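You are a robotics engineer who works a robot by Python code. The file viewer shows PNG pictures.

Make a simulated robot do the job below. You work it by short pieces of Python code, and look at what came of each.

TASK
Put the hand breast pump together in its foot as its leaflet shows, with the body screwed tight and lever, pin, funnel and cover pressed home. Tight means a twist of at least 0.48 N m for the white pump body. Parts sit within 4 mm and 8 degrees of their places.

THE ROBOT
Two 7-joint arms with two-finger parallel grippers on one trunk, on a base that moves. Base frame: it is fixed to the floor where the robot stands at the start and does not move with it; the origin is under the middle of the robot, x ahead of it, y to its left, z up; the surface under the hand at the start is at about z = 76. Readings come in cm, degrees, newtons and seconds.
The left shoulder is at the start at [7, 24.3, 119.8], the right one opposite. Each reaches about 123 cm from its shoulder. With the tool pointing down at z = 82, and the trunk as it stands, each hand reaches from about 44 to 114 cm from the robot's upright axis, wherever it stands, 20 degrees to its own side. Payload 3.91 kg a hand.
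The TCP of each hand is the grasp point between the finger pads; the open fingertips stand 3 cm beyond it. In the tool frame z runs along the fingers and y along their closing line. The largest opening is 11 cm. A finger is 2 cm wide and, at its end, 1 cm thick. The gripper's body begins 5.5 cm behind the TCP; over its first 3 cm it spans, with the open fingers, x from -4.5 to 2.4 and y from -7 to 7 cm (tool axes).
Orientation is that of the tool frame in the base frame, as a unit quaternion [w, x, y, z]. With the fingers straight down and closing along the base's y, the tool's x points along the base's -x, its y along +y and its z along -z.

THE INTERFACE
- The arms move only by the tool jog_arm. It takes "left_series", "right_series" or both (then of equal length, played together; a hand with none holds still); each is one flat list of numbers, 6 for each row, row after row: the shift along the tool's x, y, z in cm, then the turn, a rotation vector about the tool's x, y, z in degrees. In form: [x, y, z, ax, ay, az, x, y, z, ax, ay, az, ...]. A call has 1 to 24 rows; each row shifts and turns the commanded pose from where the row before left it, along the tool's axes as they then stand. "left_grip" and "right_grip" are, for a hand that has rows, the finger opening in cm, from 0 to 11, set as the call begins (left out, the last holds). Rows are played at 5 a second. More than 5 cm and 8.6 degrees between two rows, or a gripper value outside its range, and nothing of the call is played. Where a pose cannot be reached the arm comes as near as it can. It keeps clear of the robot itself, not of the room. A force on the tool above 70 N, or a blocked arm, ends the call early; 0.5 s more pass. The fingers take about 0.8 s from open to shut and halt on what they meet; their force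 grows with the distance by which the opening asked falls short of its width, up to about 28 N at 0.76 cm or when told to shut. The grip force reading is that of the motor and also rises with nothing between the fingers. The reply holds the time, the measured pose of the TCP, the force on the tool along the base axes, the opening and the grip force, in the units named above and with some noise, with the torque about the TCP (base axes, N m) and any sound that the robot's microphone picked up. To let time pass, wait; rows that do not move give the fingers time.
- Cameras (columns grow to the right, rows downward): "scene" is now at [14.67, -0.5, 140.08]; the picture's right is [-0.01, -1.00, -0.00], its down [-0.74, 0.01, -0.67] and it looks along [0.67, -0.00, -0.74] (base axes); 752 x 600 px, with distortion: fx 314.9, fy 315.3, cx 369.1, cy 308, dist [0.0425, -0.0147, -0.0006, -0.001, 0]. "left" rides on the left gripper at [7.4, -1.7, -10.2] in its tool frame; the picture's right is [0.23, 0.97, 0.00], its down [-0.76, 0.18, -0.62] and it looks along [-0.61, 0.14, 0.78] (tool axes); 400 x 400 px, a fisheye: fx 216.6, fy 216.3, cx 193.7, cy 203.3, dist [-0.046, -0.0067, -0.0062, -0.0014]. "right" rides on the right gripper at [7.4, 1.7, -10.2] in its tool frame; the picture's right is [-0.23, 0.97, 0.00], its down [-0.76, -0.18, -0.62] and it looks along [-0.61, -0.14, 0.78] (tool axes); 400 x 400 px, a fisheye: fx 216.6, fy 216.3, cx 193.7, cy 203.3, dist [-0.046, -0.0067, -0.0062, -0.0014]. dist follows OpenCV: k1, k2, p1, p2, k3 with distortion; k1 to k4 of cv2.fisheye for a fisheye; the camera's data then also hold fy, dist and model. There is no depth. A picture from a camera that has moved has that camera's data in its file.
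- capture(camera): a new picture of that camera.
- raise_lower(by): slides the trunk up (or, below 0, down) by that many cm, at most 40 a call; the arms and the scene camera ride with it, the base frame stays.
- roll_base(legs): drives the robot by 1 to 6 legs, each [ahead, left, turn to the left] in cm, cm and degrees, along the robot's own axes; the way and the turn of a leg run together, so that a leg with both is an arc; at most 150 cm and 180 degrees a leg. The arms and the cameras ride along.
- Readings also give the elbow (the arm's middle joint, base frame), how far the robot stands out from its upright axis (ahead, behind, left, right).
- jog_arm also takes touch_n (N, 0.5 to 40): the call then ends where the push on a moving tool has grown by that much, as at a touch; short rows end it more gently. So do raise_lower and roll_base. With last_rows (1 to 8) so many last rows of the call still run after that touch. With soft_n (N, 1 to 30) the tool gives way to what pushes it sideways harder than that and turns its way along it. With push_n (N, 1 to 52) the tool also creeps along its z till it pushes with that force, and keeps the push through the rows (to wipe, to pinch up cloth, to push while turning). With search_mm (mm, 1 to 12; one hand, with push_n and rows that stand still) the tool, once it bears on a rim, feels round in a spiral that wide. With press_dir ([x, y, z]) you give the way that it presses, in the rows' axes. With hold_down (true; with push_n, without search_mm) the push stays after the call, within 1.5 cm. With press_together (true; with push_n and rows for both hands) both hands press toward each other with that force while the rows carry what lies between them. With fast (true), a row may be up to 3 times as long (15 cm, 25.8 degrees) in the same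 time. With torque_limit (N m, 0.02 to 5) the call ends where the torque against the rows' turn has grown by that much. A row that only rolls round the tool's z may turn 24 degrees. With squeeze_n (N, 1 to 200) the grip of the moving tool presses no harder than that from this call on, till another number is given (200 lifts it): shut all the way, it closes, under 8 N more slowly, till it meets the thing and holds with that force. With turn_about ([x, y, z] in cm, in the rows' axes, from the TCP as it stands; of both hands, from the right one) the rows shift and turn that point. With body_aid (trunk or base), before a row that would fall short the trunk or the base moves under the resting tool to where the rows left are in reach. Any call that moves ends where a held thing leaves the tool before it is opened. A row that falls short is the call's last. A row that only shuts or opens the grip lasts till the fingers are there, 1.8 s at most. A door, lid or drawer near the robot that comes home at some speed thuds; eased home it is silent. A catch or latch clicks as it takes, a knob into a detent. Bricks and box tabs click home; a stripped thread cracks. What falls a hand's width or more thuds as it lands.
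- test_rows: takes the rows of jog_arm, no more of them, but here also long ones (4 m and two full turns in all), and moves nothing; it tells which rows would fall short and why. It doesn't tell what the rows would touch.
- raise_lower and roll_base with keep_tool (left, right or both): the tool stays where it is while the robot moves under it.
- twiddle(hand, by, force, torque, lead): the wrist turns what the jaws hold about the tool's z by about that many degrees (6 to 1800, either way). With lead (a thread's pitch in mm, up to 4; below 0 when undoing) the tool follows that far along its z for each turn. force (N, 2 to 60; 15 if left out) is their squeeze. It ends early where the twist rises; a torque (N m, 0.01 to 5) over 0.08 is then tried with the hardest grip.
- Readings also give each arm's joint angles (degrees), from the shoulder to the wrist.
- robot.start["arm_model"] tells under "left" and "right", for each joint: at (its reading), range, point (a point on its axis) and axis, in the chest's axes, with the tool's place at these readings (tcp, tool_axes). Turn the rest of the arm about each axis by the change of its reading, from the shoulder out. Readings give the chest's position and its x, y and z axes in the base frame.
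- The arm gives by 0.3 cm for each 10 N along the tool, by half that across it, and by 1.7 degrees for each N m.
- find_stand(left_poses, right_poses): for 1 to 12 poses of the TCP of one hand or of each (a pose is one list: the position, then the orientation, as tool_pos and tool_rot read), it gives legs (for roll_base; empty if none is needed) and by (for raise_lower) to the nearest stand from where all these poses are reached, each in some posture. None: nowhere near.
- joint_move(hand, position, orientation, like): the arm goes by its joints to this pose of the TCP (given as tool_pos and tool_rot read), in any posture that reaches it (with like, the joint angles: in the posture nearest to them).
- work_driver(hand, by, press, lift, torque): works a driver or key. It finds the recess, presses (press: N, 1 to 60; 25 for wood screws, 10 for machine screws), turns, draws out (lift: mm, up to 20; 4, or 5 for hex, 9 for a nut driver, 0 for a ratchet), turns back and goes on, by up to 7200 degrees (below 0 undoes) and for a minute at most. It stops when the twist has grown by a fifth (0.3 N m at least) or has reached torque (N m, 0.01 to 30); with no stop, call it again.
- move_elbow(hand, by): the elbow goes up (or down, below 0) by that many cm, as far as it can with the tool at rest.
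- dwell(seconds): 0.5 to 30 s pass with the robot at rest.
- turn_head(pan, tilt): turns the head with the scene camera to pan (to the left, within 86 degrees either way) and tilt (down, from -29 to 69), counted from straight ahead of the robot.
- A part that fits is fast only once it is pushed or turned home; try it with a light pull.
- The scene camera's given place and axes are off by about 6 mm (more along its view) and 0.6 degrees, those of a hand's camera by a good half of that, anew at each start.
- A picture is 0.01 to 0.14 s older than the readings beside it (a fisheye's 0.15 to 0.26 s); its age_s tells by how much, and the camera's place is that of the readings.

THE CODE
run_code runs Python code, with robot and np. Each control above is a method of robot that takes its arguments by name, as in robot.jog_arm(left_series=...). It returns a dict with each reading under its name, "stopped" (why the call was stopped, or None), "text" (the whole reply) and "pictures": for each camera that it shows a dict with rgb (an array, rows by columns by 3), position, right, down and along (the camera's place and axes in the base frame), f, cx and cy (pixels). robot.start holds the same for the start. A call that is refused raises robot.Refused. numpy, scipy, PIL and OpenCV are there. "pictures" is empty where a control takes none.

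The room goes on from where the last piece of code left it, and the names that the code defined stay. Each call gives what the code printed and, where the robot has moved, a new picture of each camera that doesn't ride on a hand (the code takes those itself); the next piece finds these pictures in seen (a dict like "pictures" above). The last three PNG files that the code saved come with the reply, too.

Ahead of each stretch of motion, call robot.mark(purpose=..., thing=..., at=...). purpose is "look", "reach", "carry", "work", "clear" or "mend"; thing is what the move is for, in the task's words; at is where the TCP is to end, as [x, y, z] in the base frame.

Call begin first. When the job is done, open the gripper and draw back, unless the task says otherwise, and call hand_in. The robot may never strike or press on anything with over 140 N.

Request:
begin()

```text
The code runs in /workdir/runs/start0.
t: 0.0
left_tool_pos: [82.73, 5.02, 109.71]
left_tool_rot: [0.001, 0.001, 1.0, 0.001]
left_wrist_force: [0.3, -0.2, 0.1]
left_wrist_torque: [-0.01, -0.02, 0.02]
left_opening: 11.03
left_gripper_force: 0.0
left_joint angles: [78.4, 25.5, -62.8, 92.0, 79.1, -111.8, 61.7]
left_elbow: [56.76, 44.73, 111.42]
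right_tool_pos: [69.79, -56.95, 102.41]
right_tool_rot: [0.0, 0.001, 1.0, 0.002]
right_wrist_force: [0.5, 0.1, -0.1]
right_wrist_torque: [0.01, 0.0, -0.03]
right_opening: 11.0
right_gripper_force: 0.0
right_joint angles: [-33.1, 117.2, 18.7, 104.5, 108.5, -68.1, 23.2]
right_elbow: [24.01, -71.56, 139.65]
trunk travel left (down, up): [-64.3, 29.7]
robot x, y, heading: [0.19, 0.19, 0.1]
stands out: [89.1, 27.0, 53.8, 81.7]
chest position: [1.15, -0.46, 119.59]
chest axes: [[1.0, 0.0, -0.0095], [0.0, 1.0, 0.0031], [0.0095, -0.0031, 0.9999]]
head pan, tilt: [-0.5, 47.4]
at 0 s; pictures: scene
```

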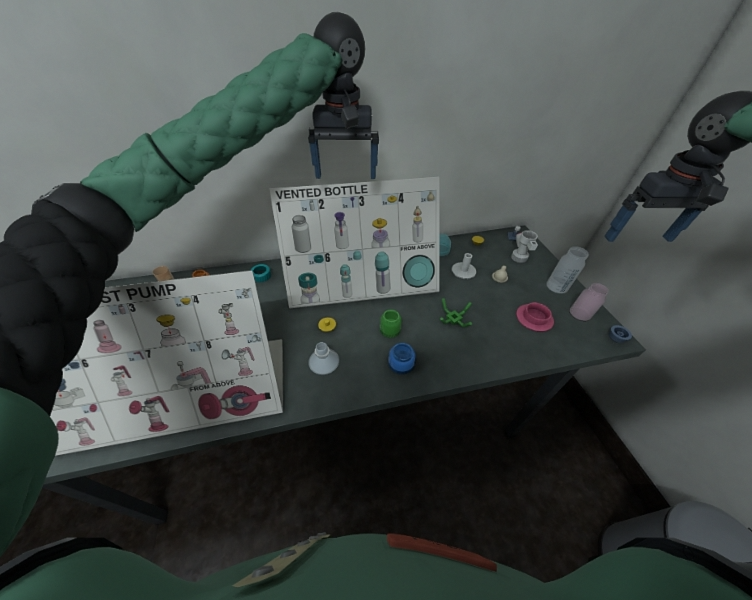

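```python
import numpy as np, cv2, json
from PIL import Image
print(robot.start.keys())
print({k:(v if k!='pictures' else None) for k,v in robot.start.items() if k not in ('text',)})
pics={}
for c in ['scene','left','right']:
    r=robot.capture(camera=c)
    p=r['pictures'][c]
    pics[c]=p
    print(c,{k:v for k,v in p.items() if k!='rgb'})
    im=Image.fromarray(p['rgb'])
    s=2
    im.resize((im.width*s,im.height*s),Image.LANCZOS).save(f'{c}0.png')
```

```text
dict_keys(['stopped', 'text', 't', 'left_tool_pos', 'left_tool_rot', 'left_wrist_force', 'left_wrist_torque', 'left_opening', 'left_gripper_force', 'left_joint angles', 'left_elbow', 'right_tool_pos', 'right_tool_rot', 'right_wrist_force', 'right_wrist_torque', 'right_opening', 'right_gripper_force', 'right_joint angles', 'right_elbow', 'trunk travel left (down, up)', 'robot x, y, heading', 'stands out', 'chest position', 'chest axes', 'head pan, tilt', 'pictures', 'arm_model'])
{'stopped': None, 't': 0.0, 'left_tool_pos': [82.73, 5.02, 109.71], 'left_tool_rot': [0.001, 0.001, 1.0, 0.001], 'left_wrist_force': [0.3, -0.2, 0.1], 'left_wrist_torque': [-0.01, -0.02, 0.02], 'left_opening': 11.03, 'left_gripper_force': 0.0, 'left_joint angles': [78.4, 25.5, -62.8, 92.0, 79.1, -111.8, 61.7], 'left_elbow': [56.76, 44.73, 111.42], 'right_tool_pos': [69.79, -56.95, 102.41], 'right_tool_rot': [0.0, 0.001, 1.0, 0.002], 'right_wrist_force': [0.5, 0.1, -0.1], 'right_wrist_torque': [0.01, 0.0, -0.03], 'right_opening': 11.0, 'right_gripper_force': 0.0, 'right_joint angles': [-33.1, 117.2, 18.7, 104.5, 108.5, -68.1, 23.2], 'right_elbow': [24.01, -71.56, 139.65], 'trunk travel left (down, up)': [-64.3, 29.7], 'robot x, y, heading': [0.19, 0.19, 0.1], 'stands out': [89.1, 27.0, 53.8, 81.7], 'chest position': [1.15, -0.46, 119.59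], 'chest axes': [[1.0, 0.0, -0.0095], [0.0, 1.0, 0.0031], [0.0095, -0.0031, 0.9999]], 'head pan, tilt': [-0.5, 47.4], 'pictures': None, 'arm_model': {'left': {'at': [78.37, 25.54, -62.76, 92.0, 79.07, -111.84, 61.73], 'range': [[-66.0, 170.0], [-23.0, 147.0], [-147.0, 147.0], [2.0, 144.0], [-164.0, 164.0], [-115.0, 115.0], [-172.0, 172.0]], 'point': [[5.86, 15.96, 0.08], [5.86, 24.62, 0.06], [20.23, 31.61, -2.78], [55.47, 44.93, -7.99], [65.73, 33.39, -2.46], [80.42, 5.7, 10.57], [80.52, 5.68, 5.07]], 'axis': [[0.0, -1.0, 0.0031], [0.1923, 0.003, 0.9813], [-0.8855, -0.4305, 0.1748], [0.0227, -0.4158, -0.9092], [-0.4329, 0.8157, -0.3838], [-0.8805, -0.4738, -0.0139], [-0.0183, 0.0047, 0.9998]], 'slides': [False, False, False, False, False, False, False], 'tcp': [80.77, 5.61, -8.43], 'tool_axes': [[-0.9998, -0.0002, -0.0183], [-0.0001, 1.0, -0.0047], [0.0183, -0.0047, -0.9998]]}, 'right': {'at': [-33.07, 117.23, 18.7, 104.53, 108.55, -68.12, 23.21], 'range': [[-66.0, 170.0], [-23.0, 147.0], [-147.0, 147.0], [2.0, 144.0], [-164.0, 164.0], [-115.0, 115.0], [-172.0, 172.0]], 'point': [[5.86, -15.22, 0.18], [5.86, -23.88, 0.21], [9.85, -38.29, 6.51], [22.7, -71.36, 20.22], [38.2, -68.6, 15.64], [67.38, -56.25, 3.48], [67.49, -56.27, -2.02]], 'axis': [[0.0, -1.0, 0.0031], [-0.8431, 0.0017, 0.5377], [0.246, -0.888, 0.3886], [0.1826, 0.4362, 0.8811], [0.8597, 0.364, -0.3583], [0.3941, -0.919, 0.0122], [0.0188, -0.0052, -0.9998]], 'slides': [False, False, False, False, False, False, False], 'tcp': [67.74, -56.34, -15.52], 'tool_axes': [[-0.9998, -0.0002, -0.0188], [-0.0001, 1.0, -0.0052], [0.0188, -0.0052, -0.9998]]}}}
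scene {'position': array([ 14.67,  -0.5 , 140.08]), 'right': array([-0.0082, -1.    , -0.003 ]), 'down': array([-0.7419,  0.0081, -0.6704]), 'along': array([ 0.6704, -0.0033, -0.7419]), 'f': 314.9, 'cx': 369.1, 'cy': 308.0, 'fy': 315.3, 'dist': array([ 0.0425, -0.0147, -0.0006, -0.001 ,  0.    ]), 'model': 'radial', 'age_s': 0.026}
left {'position': array([ 75.61,   3.19, 119.76]), 'right': array([-0.227 ,  0.9739,  0.0014]), 'down': array([0.7622, 0.1768, 0.6228]), 'along': array([ 0.6062,  0.1424, -0.7824]), 'f': 216.6, 'cx': 193.7, 'cy': 203.3, 'fy': 216.3, 'dist': array([-0.046 , -0.0067, -0.0062, -0.0014]), 'model': 'fisheye', 'age_s': 0.182}
right {'position': array([ 62.41, -55.19, 112.6 ]), 'right': array([2.270e-01, 9.739e-01, 8.000e-04]), 'down': array([ 0.7619, -0.1781,  0.6228]), 'along': array([ 0.6067, -0.1408, -0.7824]), 'f': 216.6, 'cx': 193.7, 'cy': 203.3, 'fy': 216.3, 'dist': array([-0.046 , -0.0067, -0.0062, -0.0014]), 'model': 'fisheye', 'age_s': 0.223}
at 0 s; pictures: scene0.png, left0.png, right0.png
```

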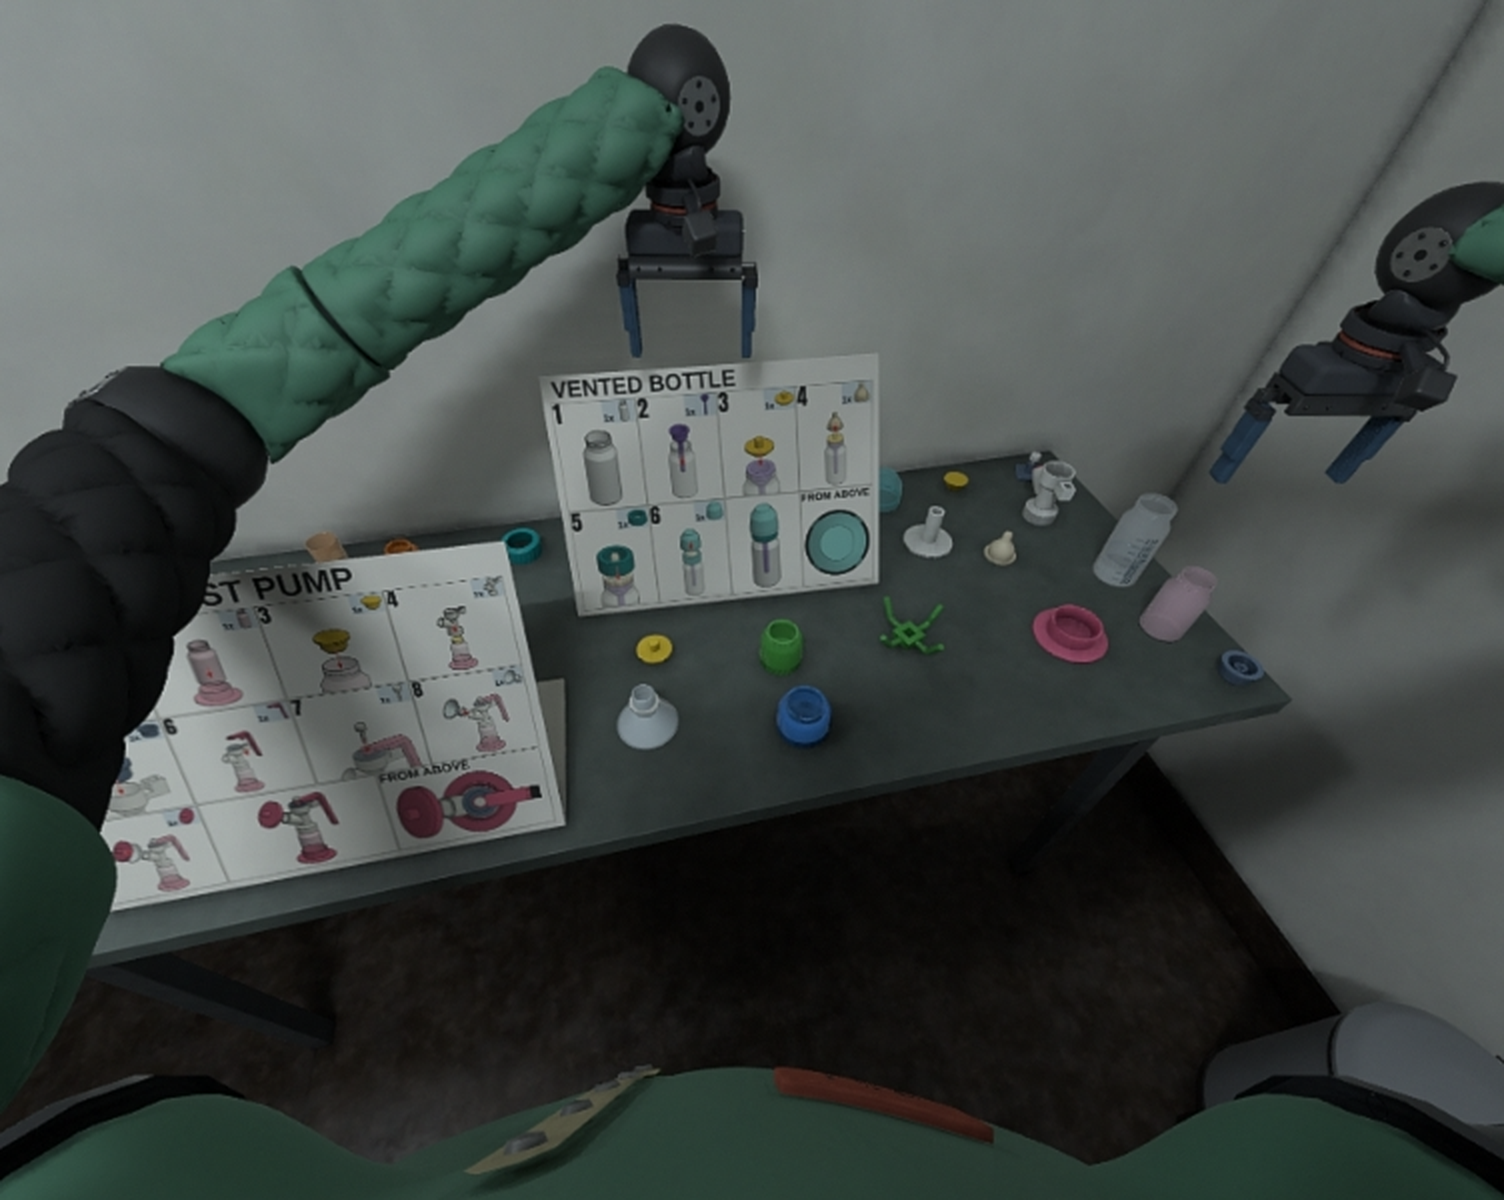

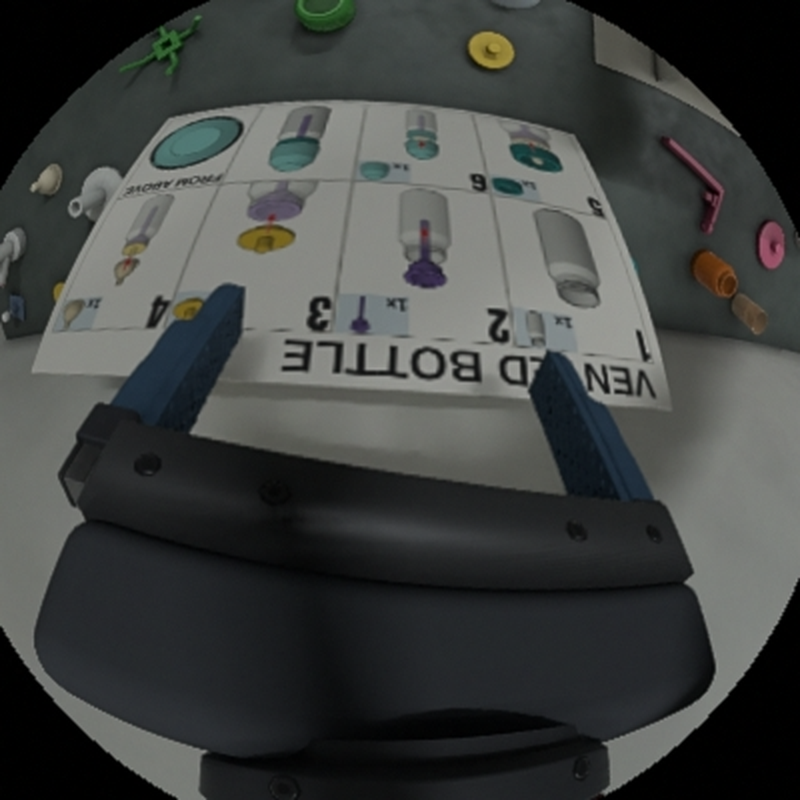

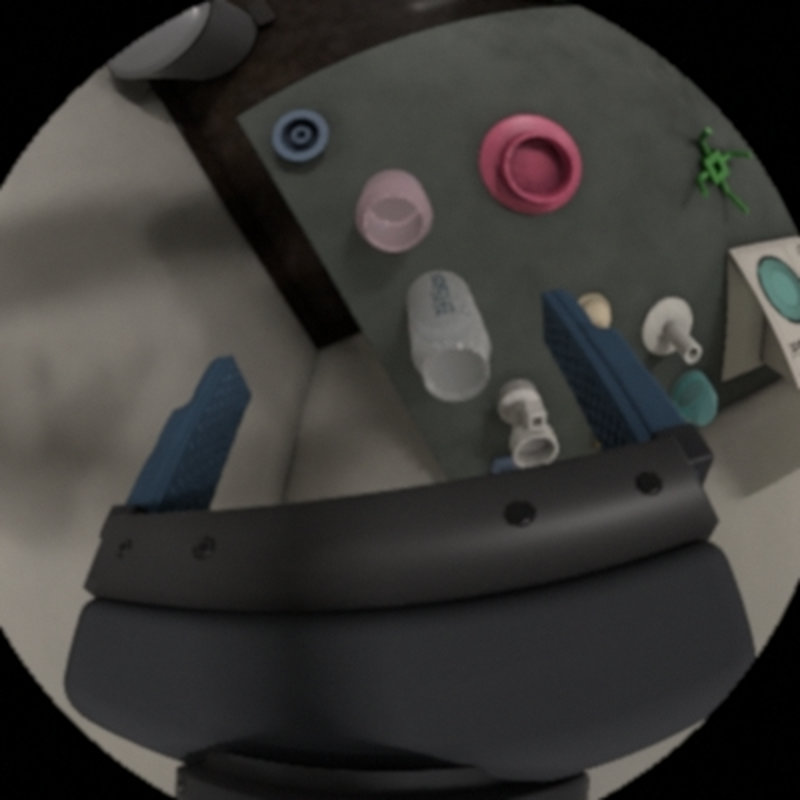

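```python
from scipy.spatial.transform import Rotation as Rot
def Kmat(p): return np.array([[p['f'],0,p['cx']],[0,p['fy'],p['cy']],[0,0,1.]])
def Rcam(p):
    R=np.stack([p['right'],p['down'],p['along']],1).astype(float)
    u,_,vt=np.linalg.svd(R); return u@vt
def rays(p,uv):
    uv=np.array(uv,float).reshape(-1,1,2)
    if p['model']=='fisheye':
        x=(uv[:,0,0]-p['cx'])/p['f']; y=(uv[:,0,1]-p['cy'])/p['fy']
        td=np.hypot(x,y); th=td.copy(); k=p['dist']
        for _ in range(20):
            f=th*(1+k[0]*th**2+k[1]*th**4+k[2]*th**6+k[3]*th**8)-td
            df=1+3*k[0]*th**2+5*k[1]*th**4+7*k[2]*th**6+9*k[3]*th**8
            th-=f/df
        s=np.sin(th)/np.maximum(td,1e-9)
        d=np.stack([x*s,y*s,np.cos(th)],1)
    else:
        n=cv2.undistortPoints(uv,Kmat(p),np.array(p['dist'],float))[:,0]
        d=np.c_[n,np.ones(len(n))]; d/=np.linalg.norm(d,axis=1)[:,None]
    return d@Rcam(p).T
def ray(p,u,v): return rays(p,[[u,v]])[0]
def onz(p,u,v,z=76.):
    d=ray(p,u,v); o=np.array(p['position'],float); return o+d*(z-o[2])/d[2]
def proj(p,P):
    P=np.array(P,float).reshape(-1,3)
    c=(P-np.array(p['position'],float))@Rcam(p)
    if p['model']=='fisheye':
        r=np.hypot(c[:,0],c[:,1]); th=np.arctan2(r,c[:,2]); k=p['dist']
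        td=th*(1+k[0]*th**2+k[1]*th**4+k[2]*th**6+k[3]*th**8)
        s=td/np.maximum(r,1e-9)
        return np.stack([p['cx']+p['f']*c[:,0]*s,p['cy']+p['fy']*c[:,1]*s],1)
    uv,_=cv2.projectPoints(c,np.zeros(3),np.zeros(3),Kmat(p),np.array(p['dist'],float))
    return uv[:,0]
def tri(obs):
    A=np.zeros((3,3));b=np.zeros(3)
    for p,u,v in obs:
        d=ray(p,u,v);M=np.eye(3)-np.outer(d,d);A+=M;b+=M@np.array(p['position'],float)
    X=np.linalg.solve(A,b)
    return X,[np.round(proj(p,X)[0]-[u,v],1).tolist() for p,u,v in obs]
def crop(p,box,s,name,grid=0,gain=1.0):
    rgb=p['rgb'] if isinstance(p,dict) else p
    x0,y0,x1,y1=box
    a=np.clip(rgb.astype(float)*gain,0,255).astype(np.uint8)
    im=Image.fromarray(a).crop(box).resize(((x1-x0)*s,(y1-y0)*s),Image.BICUBIC)
    a=np.array(im)
    if grid:
        for x in range((x0//grid+1)*grid,x1,grid):
            X=int((x-x0+0.5)*s); cv2.line(a,(X,0),(X,8),(255,255,0),1); cv2.putText(a,str(x),(X-12,20),0,0.4,(255,255,0),1)
        for y in range((y0//grid+1)*grid,y1,grid):
            Y=int((y-y0+0.5)*s); cv2.line(a,(0,Y),(8,Y),(255,255,0),1); cv2.putText(a,str(y),(10,Y+4),0,0.4,(255,255,0),1)
    if name: Image.fromarray(a).save(name)
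    return a
S=pics['scene']
for n,(u,v) in dict(foot=(535,318),bottle=(582,311),diaph=(620,335),body=(520,257),valve=(478,241),funnelW=(464,270),funnelB=(324,362),yel=(327,325),pin=(514,236),leafBR=(283,413),leafBL=(55,455),corner=(645,350),backcorner=(525,226),leaf2BL=(289,307),leaf2BR=(439,292),tabl=(42,478)).items():
    print(n,onz(S,u,v).round(1))
L=pics['left']
for n,(u,v) in dict(lever=(357,95),cover=(385,122),yel=(245,25)).items(): print(n,onz(L,u,v).round(1))
crop(S,(40,260,300,470),6,'a.png',gain=1.5)
crop(S,(420,210,660,370),6,'b.png',grid=20,gain=1.5)
```

```text
foot [ 68.5 -44.5  76. ]
bottle [ 70.8 -57.7  76. ]
diaph [ 62.8 -63.3  76. ]
body [ 93.8 -48.8  76. ]
valve [102.5 -37.7  76. ]
funnelW [ 87.9 -30.   76. ]
funnelB [55.4 10.1 76. ]
yel [66.7 10.3 76. ]
pin [105.  -50.4  76. ]
leafBR [43.1 17.5 76. ]
leafBL [35.7 58.9 76. ]
corner [ 58.3 -66.7  76. ]
backcorner [110.8 -56.1  76. ]
leaf2BL [73.2 21.2 76. ]
leaf2BR [ 78.5 -20.9  76. ]
tabl [31.7 58.7 76. ]
lever [66.7 43.  76. ]
cover [67. 59. 76.]
yel [64.4 10.8 76. ]
at 0 s; pictures: a.png, b.png
```

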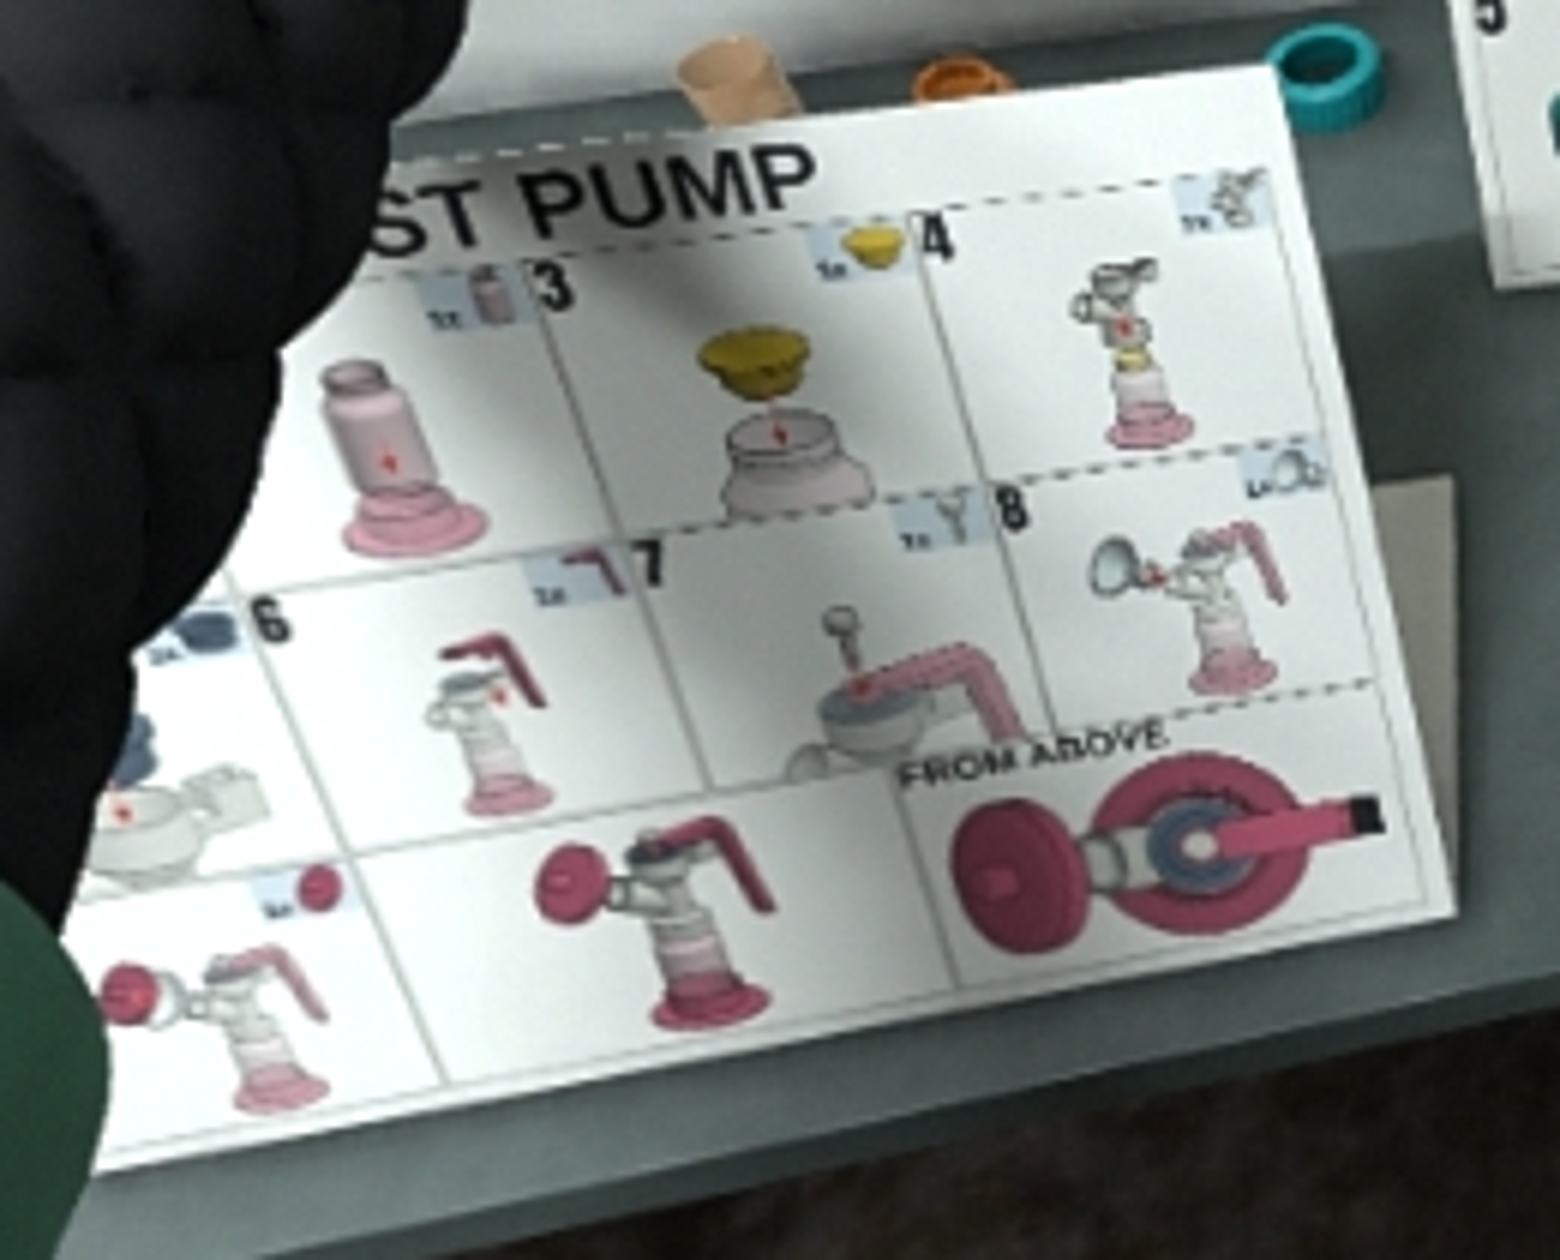

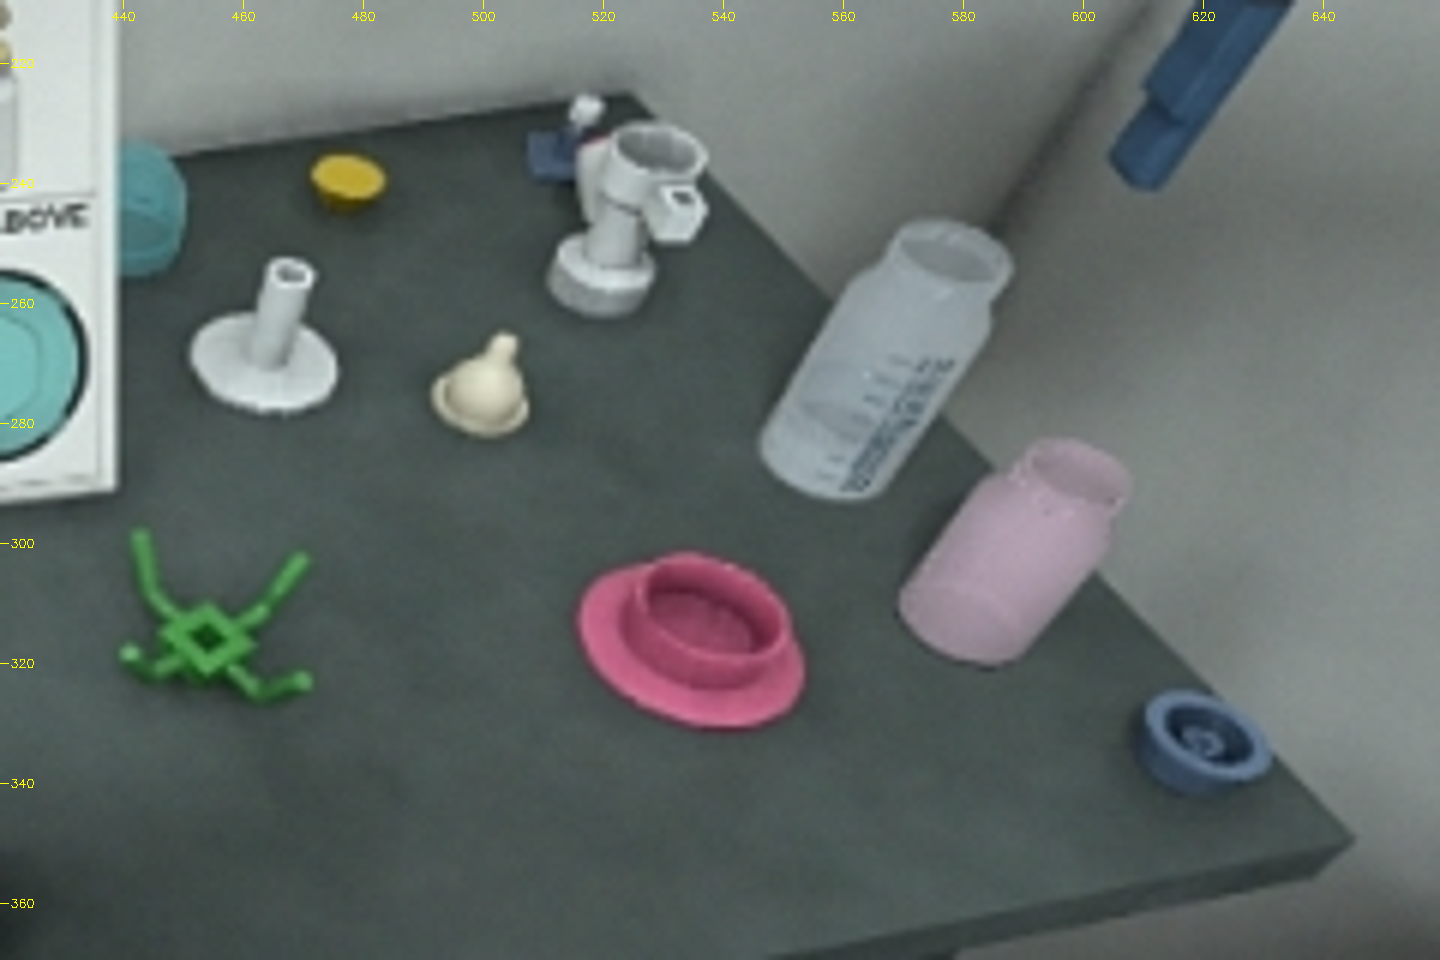

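```python
AM=robot.start['arm_model']
def q2R(q): return Rot.from_quat([q[1],q[2],q[3],q[0]]).as_matrix()
def R2q(R):
    q=Rot.from_matrix(R).as_quat(); return [float(q[3]),float(q[0]),float(q[1]),float(q[2])]
def chest(r): return np.array(r['chest position'],float), np.array(r['chest axes'],float).T
def fk(hand,q,ch):
    m=AM[hand]; R=np.eye(3); t=np.zeros(3); pts=[]; axs=[]
    for i in range(7):
        a=np.array(m['axis'][i]);a=a/np.linalg.norm(a);p=np.array(m['point'][i])
        pts.append(R@p+t); axs.append(R@a)
        Ri=Rot.from_rotvec(a*np.radians(q[i]-m['at'][i])).as_matrix()
        t=R@(p-Ri@p)+t; R=R@Ri
    P=R@np.array(m['tcp'])+t; T=R@np.array(m['tool_axes']).T
    c,C=ch
    return c+C@P, C@T, np.array(pts)@C.T+c, np.array(axs)@C.T
st=robot.start
for h in ['left','right']:
    P,T,pts,axs=fk(h,st[h+'_joint angles'],chest(st)); print(P.round(2),T.round(3),pts.round(1))
for n,(u,v) in dict(skirt1=(572,385),skirt2=(668,510),bin1=(603,540),bin2=(612,575),leg=(512,437),legL=(165,520)).items():
    print(n,onz(S,u,v,0).round(1),onz(S,u,v,30).round(1))
Rr=pics['right']
print('corner',tri([(S,645,350),(Rr,118.5,59)]))
print('yel',tri([(S,327,324),(L,245.5,25)]))
print('green',tri([(S,454,315),(L,83,22.5),(Rr,357,83)]))
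print('diaph',tri([(S,620,332.5),(Rr,150,67)]))
print('leaf2 TR',tri([(S,439,177),(L,16,186)]),'TL',tri([(S,270,188),(L,335,205)]))
print(robot.start['text'])
crop(L,(290,0,400,180),8,'a.png',grid=20,gain=1.6)
crop(Rr,(110,30,380,250),5,'b.png',grid=20,gain=1.6)
crop(S,(290,290,430,390),9,'c.png',grid=20,gain=1.5)
```

```text
[ 81.82   5.1  110.42] [[-1.     0.001  0.009]
 [ 0.001  1.    -0.002]
 [-0.009 -0.002 -1.   ]] [[  7.   15.5 119.7]
 [  7.   24.2 119.7]
 [ 21.4  31.1 116.7]
 [ 56.6  44.5 111.2]
 [ 66.9  32.9 116.6]
 [ 81.7   5.1 129.4]
 [ 81.7   5.1 123.9]]
[ 68.75 -56.8  103.22] [[-1.     0.     0.01 ]
 [ 0.     1.    -0.002]
 [-0.01  -0.002 -1.   ]] [[  7.  -15.7 119.7]
 [  7.  -24.3 119.7]
 [ 11.1 -38.8 125.9]
 [ 24.  -71.9 139.3]
 [ 39.5 -69.1 134.6]
 [ 68.6 -56.8 122.2]
 [ 68.6 -56.8 116.7]]
skirt1 [ 89.9 -99.    0. ] [ 73.8 -77.9  30. ]
skirt2 [  38.7 -111.7    0. ] [ 33.6 -87.9  30. ]
bin1 [ 29.8 -83.1   0. ] [ 26.5 -65.4  30. ]
bin2 [ 20.3 -81.3   0. ] [ 19.1 -64.   30. ]
leg [ 65.3 -62.5   0. ] [ 54.5 -49.2  30. ]
legL [37.1 74.7  0. ] [32.3 58.6 30. ]
corner (array([ 58.11473974, -66.80208634,  76.12702228]), [[1.0, 0.3], [1.0, 0.3]])
yel (array([65.02639117, 10.16067282, 78.52390134]), [[-1.1, -0.1], [-1.5, -0.5]])
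green (array([ 67.67814651, -22.56232314,  77.35041359]), [[-1.1, 2.8], [-2.8, 1.1], [1.6, 1.6]])
diaph (array([ 61.6806817 , -61.64969117,  78.30293656]), [[1.1, 0.4], [1.3, 0.6]])
leaf2 TR (array([ 92.35391829, -18.31746981, 102.23730893]), [[-1.5, 2.5], [-3.0, 3.1]]) TL (array([ 84.46356558,  21.77079476, 104.14013781]), [[0.5, 0.6], [0.7, 1.0]])
t: 0.0
left_tool_pos: [82.73, 5.02, 109.71]
left_tool_rot: [0.001, 0.001, 1.0, 0.001]
left_wrist_force: [0.3, -0.2, 0.1]
left_wrist_torque: [-0.01, -0.02, 0.02]
left_opening: 11.03
left_gripper_force: 0.0
left_joint angles: [78.4, 25.5, -62.8, 92.0, 79.1, -111.8, 61.7]
left_elbow: [56.76, 44.73, 111.42]
right_tool_pos: [69.79, -56.95, 102.41]
right_tool_rot: [0.0, 0.001, 1.0, 0.002]
right_wrist_force: [0.5, 0.1, -0.1]
right_wrist_torque: [0.01, 0.0, -0.03]
right_opening: 11.0
right_gripper_force: 0.0
right_joint angles: [-33.1, 117.2, 18.7, 104.5, 108.5, -68.1, 23.2]
right_elbow: [24.01, -71.56, 139.65]
trunk travel left (down, up): [-64.3, 29.7]
robot x, y, heading: [0.19, 0.19, 0.1]
stands out: [89.1, 27.0, 53.8, 81.7]
chest position: [1.15, -0.46, 119.59]
chest axes: [[1.0, 0.0, -0.0095], [0.0, 1.0, 0.0031], [0.0095, -0.0031, 0.9999]]
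head pan, tilt: [-0.5, 47.4]
at 0 s; pictures: a.png, b.png, c.png
```

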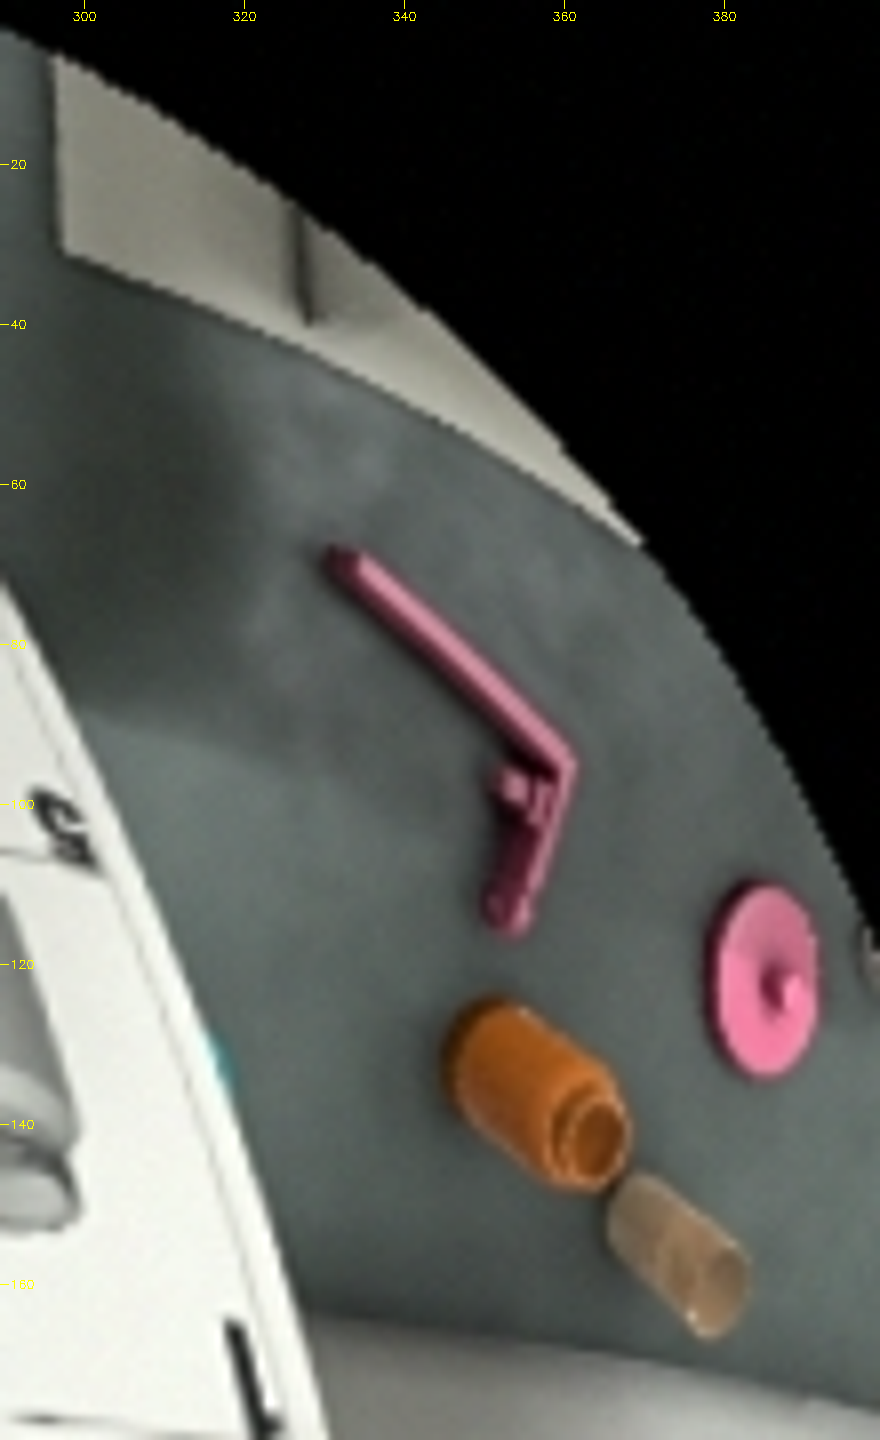

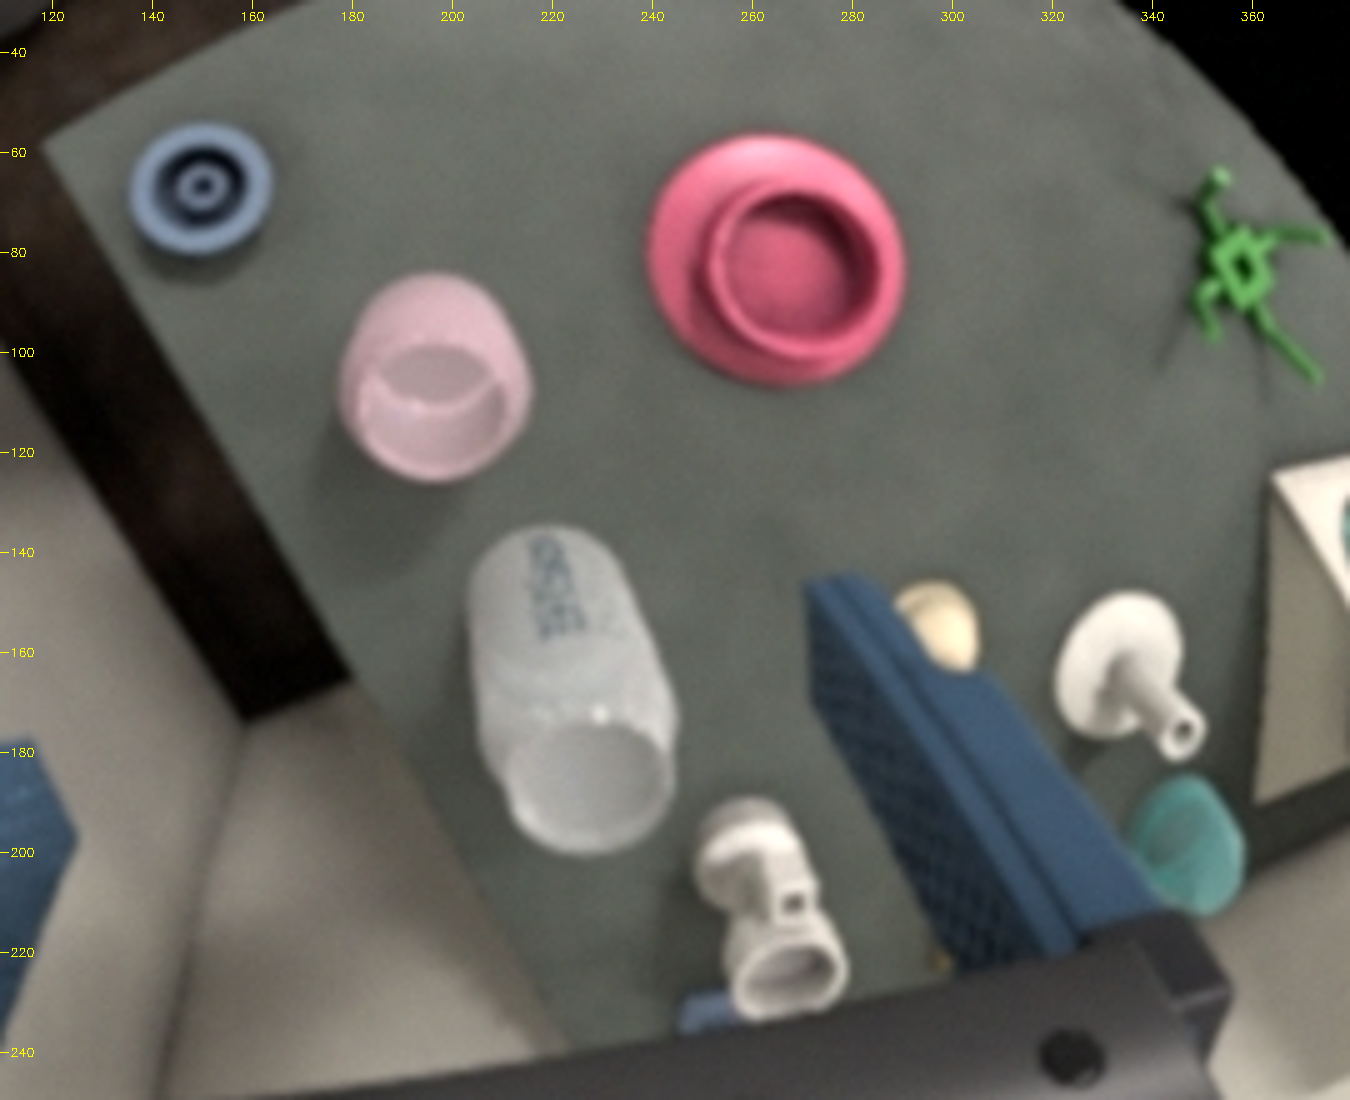

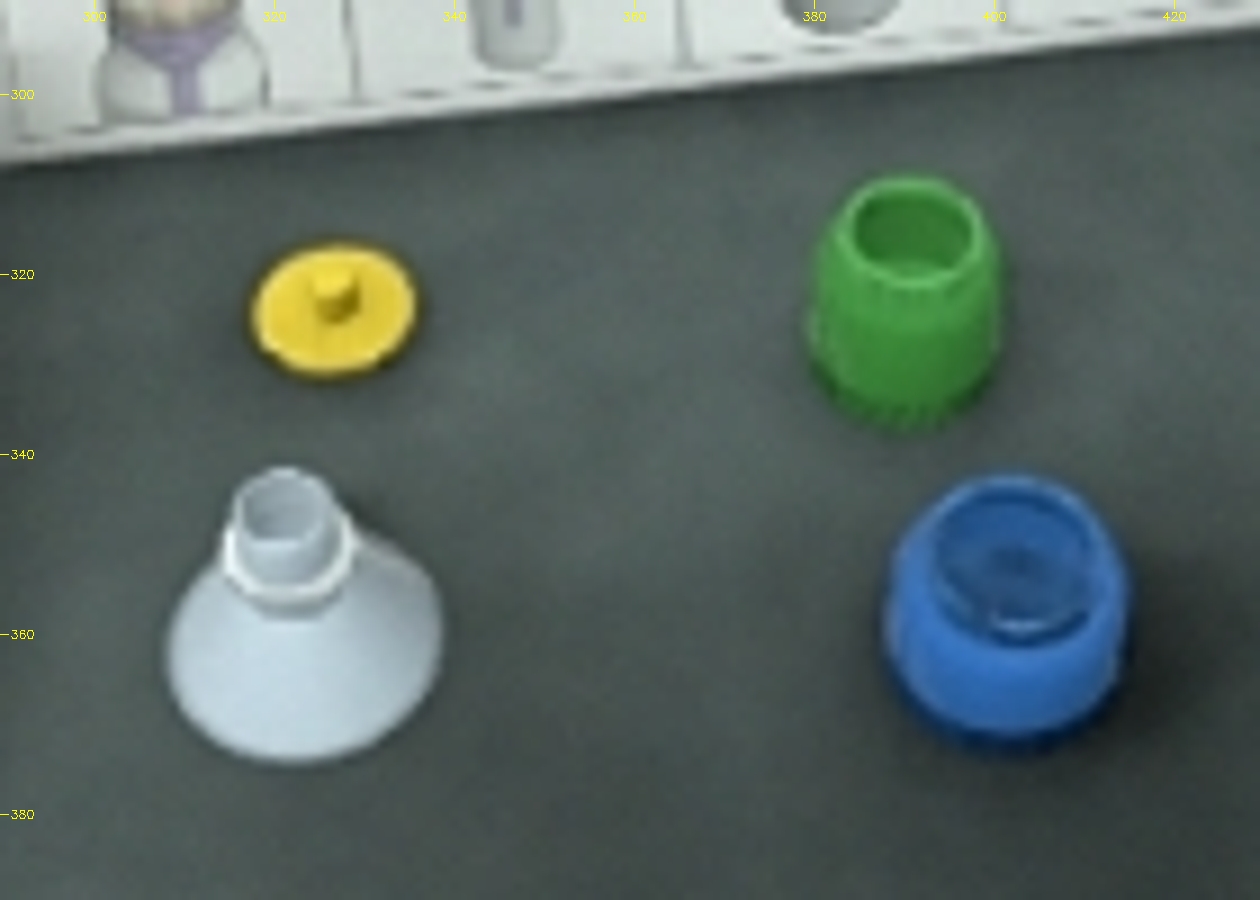

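```python
import time
from scipy.optimize import least_squares
def nrm(v): v=np.array(v,float); return v/np.linalg.norm(v)
def Rz(a): return Rot.from_euler('z',a,degrees=True).as_matrix()
def toolR(z,x):
    z=nrm(z); x=np.array(x,float); x=nrm(x-z*(x@z)); return np.stack([x,np.cross(z,x),z],1)
def az(a,el=0): a=np.radians(a);e=np.radians(el); return np.array([np.cos(a)*np.cos(e),np.sin(a)*np.cos(e),np.sin(e)])
def down(yaw): return toolR([0,0,-1],-az(yaw))   # yaw 0: camera toward the robot
def side(a,tilt): return toolR(az(a,-tilt),[0,0,1])  # pointing along azimuth a, tilted down, camera on top
def ik(hand,P,R,ch,q0,elbow_z=None,iters=60):
    q=np.array(q0,float); rg=np.array(AM[hand]['range'])
    for it in range(iters):
        p,T,pts,axs=fk(hand,q,ch)
        e=np.r_[np.array(P)-p,20*Rot.from_matrix(R@T.T).as_rotvec()]
        J=np.r_[np.cross(axs,p-pts).T,20*axs.T]
        if elbow_z is not None:
            Je=np.cross(axs,pts[3]-pts)[:,2].copy(); Je[3:]=0
            J=np.r_[J,0.05*Je[None]]; e=np.r_[e,0.05*(elbow_z-pts[3][2])]
        dq=np.degrees(np.linalg.solve(J.T@J+0.5*np.eye(7),J.T@e))
        m=np.abs(dq).max()
        if m>15: dq*=15/m
        q=np.clip(q+dq,rg[:,0]+1,rg[:,1]-1)
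        if m<0.01: break
    p,T,pts,axs=fk(hand,q,ch)
    return q,np.linalg.norm(np.array(P)-p),np.degrees(np.linalg.norm(Rot.from_matrix(R@T.T).as_rotvec())),pts
def stand(x,y,h,dz=0):
    c,C=chest(st); return np.array([x,y,dz])+Rz(h)@(c-[0.19,0.19,0]),Rz(h)@C
qL0=st['left_joint angles']; qR0=st['right_joint angles']
F=np.array([68.3,-44.3,76])
poses=[('right','valve',[102,-37.7,80],down(0),120),('right','pin',[105,-50,83],down(0),120),('right','diaph',[62,-62,81],down(0),120),('right','top',F+[0,0,20],down(0),125),
('left','hold-30',F+[0,0,6],side(-30,12),100),('left','hold-50',F+[0,0,6],side(-50,12),100),('left','lever',[66.7,43,79],down(30),125),('left','cover',[67,59,80],down(30),125),
('right','funnel',[55,10,83],down(40),120),('left','press',F+[0,0,15]+12*az(135,30),side(-45,30),115)]
for sx,sy,sh in [(10,-25,0),(6,-28,0),(10,-15,-10),(4,-34,8)]:
    print('stand',sx,sy,sh); ch=stand(sx,sy,sh)
    for h,n,P,R,ez in poses:
        q,ep,er,pts=ik(h,P,R,ch,[20,60,0,90,0,-40,0] if h=='left' and 'hold' in n or n=='press' else (qL0 if h=='left' else qR0),ez,200)
        print('  ',h,n,q.round(0),round(ep,1),round(er,1),'elbow',pts[3].round(0))
```

```text
stand 10 -25 0
   right valve [-65. 146.  65.  86.  94. -66.  54.] 35.5 23.2 elbow [ 60. -77. 138.]
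   right pin [-65. 143.  66.  81.  97. -68.  43.] 33.4 21.4 elbow [ 59. -79. 137.]
   right diaph [-65. 108.  49. 131.  73. -66.  62.] 11.6 11.4 elbow [  36. -100.  126.]
   right top [-65. 127.  70. 130.  89. -78.  76.] 12.0 12.5 elbow [ 49. -91. 133.]
   left hold-30 [  70.   16. -113.  119.  -22.  -78.  -78.] 0.0 0.0 elbow [ 66.  11. 100.]
   left hold-50 [  69.   24. -110.  119.  -28.  -51.  -81.] 0.0 0.0 elbow [ 64.  17. 100.]
   left lever [ 127.   87. -146.  104.   85.  -65.   47.] 6.7 6.0 elbow [ 22.  53. 120.]
   left cover [ 126.   88. -146.   87.   93.  -66.   27.] 4.1 3.7 elbow [ 21.  53. 119.]
   right funnel [-65. 146.  87. 130.  76. -84.  97.] 54.1 52.9 elbow [ 59. -77. 139.]
   left press [  86.   28. -106.  140.   13.  -68.  -93.] 0.0 0.0 elbow [ 66.  21. 115.]
stand 6 -28 0
   right valve [-65. 146.  67.  81.  96. -66.  53.] 39.5 25.2 elbow [ 56. -80. 138.]
   right pin [-65. 146.  66.  75.  99. -69.  41.] 35.9 22.3 elbow [ 56. -80. 138.]
   right diaph [-65. 113.  53. 129.  76. -66.  64.] 15.4 14.5 elbow [  36. -101.  128.]
   right top [-65. 132.  72. 125.  90. -78.  76.] 14.1 13.8 elbow [ 48. -91. 135.]
   left hold-30 [  69.   21. -111.  118.  -23.  -72.  -79.] 0.0 0.0 elbow [ 61.  12. 100.]
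   left hold-50 [  68.   28. -107.  117.  -28.  -45.  -82.] 0.0 0.0 elbow [ 58.  18. 100.]
   left lever [ 124.   81. -146.   97.   92.  -61.   43.] 8.0 7.0 elbow [ 23.  49. 123.]
   left cover [ 122.   81. -146.   78.  102.  -61.   22.] 7.5 6.8 elbow [ 24.  49. 123.]
   right funnel [-65. 146.  88. 126.  77. -84.  93.] 57.2 53.4 elbow [ 55. -80. 139.]
   left press [  85.   34. -105.  138.   14.  -61.  -97.] 0.0 0.0 elbow [ 60.  23. 115.]
stand 10 -15 -10
   right valve [-65. 146.  68.  83.  95. -67.  46.] 40.2 25.9 elbow [ 50. -75. 138.]
   right pin [-65. 146.  67.  75.  98. -69.  33.] 37.7 23.4 elbow [ 50. -75. 138.]
   right diaph [-65. 112.  54. 124.  78. -66.  47.] 15.6 14.1 elbow [ 26. -92. 128.]
   right top [-65. 129.  71. 125.  90. -78.  63.] 13.5 13.1 elbow [ 39. -85. 134.]
   left hold-30 [  70.   15. -111.  115.  -19.  -85.  -77.] 0.0 0.0 elbow [ 71.   9. 100.]
   left hold-50 [  69.   22. -109.  116.  -25.  -59.  -80.] 0.0 0.0 elbow [ 71.  16. 100.]
   left lever [ 34.  99. -66. 115.  83. -58.  60.] 0.0 0.0 elbow [ 28.  61. 125.]
   left cover [ 52. 102. -83. 101.  93. -58.  38.] 0.0 0.0 elbow [ 24.  61. 125.]
   right funnel [-65. 146.  86. 135.  75. -85.  93.] 51.7 53.9 elbow [ 50. -74. 139.]
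   left press [  86.   24. -105.  137.   14.  -76.  -88.] 0.0 0.0 elbow [ 74.  17. 115.]
stand 4 -34 8
   right valve [-65. 146.  64.  79.  98. -66.  55.] 36.6 23.0 elbow [ 61. -79. 138.]
   right pin [-65. 143.  64.  76.  99. -68.  44.] 34.1 21.3 elbow [ 59. -81. 137.]
   right diaph [-65. 110.  50. 130.  74. -66.  70.] 13.2 12.8 elbow [  41. -104.  127.]
   right top [-65. 129.  71. 125.  90. -78.  81.] 13.3 13.0 elbow [ 53. -92. 134.]
   left hold-30 [  69.   21. -110.  116.  -24.  -63.  -80.] 0.0 0.0 elbow [ 53.  13. 100.]
   left hold-50 [  68.   26. -106.  114.  -29.  -36.  -82.] 0.0 0.0 elbow [ 50.  18. 100.]
   left lever [ 109.   65. -143.   85.  103.  -56.   33.] 0.0 0.0 elbow [ 25.  42. 125.]
   left cover [ 106.   62. -146.   62.  121.  -57.    9.] 2.3 2.1 elbow [ 28.  41. 125.]
   right funnel [-65. 146.  86. 120.  78. -81.  91.] 56.5 49.1 elbow [ 60. -78. 139.]
   left press [  85.   34. -104.  135.   17.  -51. -104.] 0.0 0.0 elbow [ 50.  24. 115.]
at 0 s; pictures: none, as the robot has not moved
```

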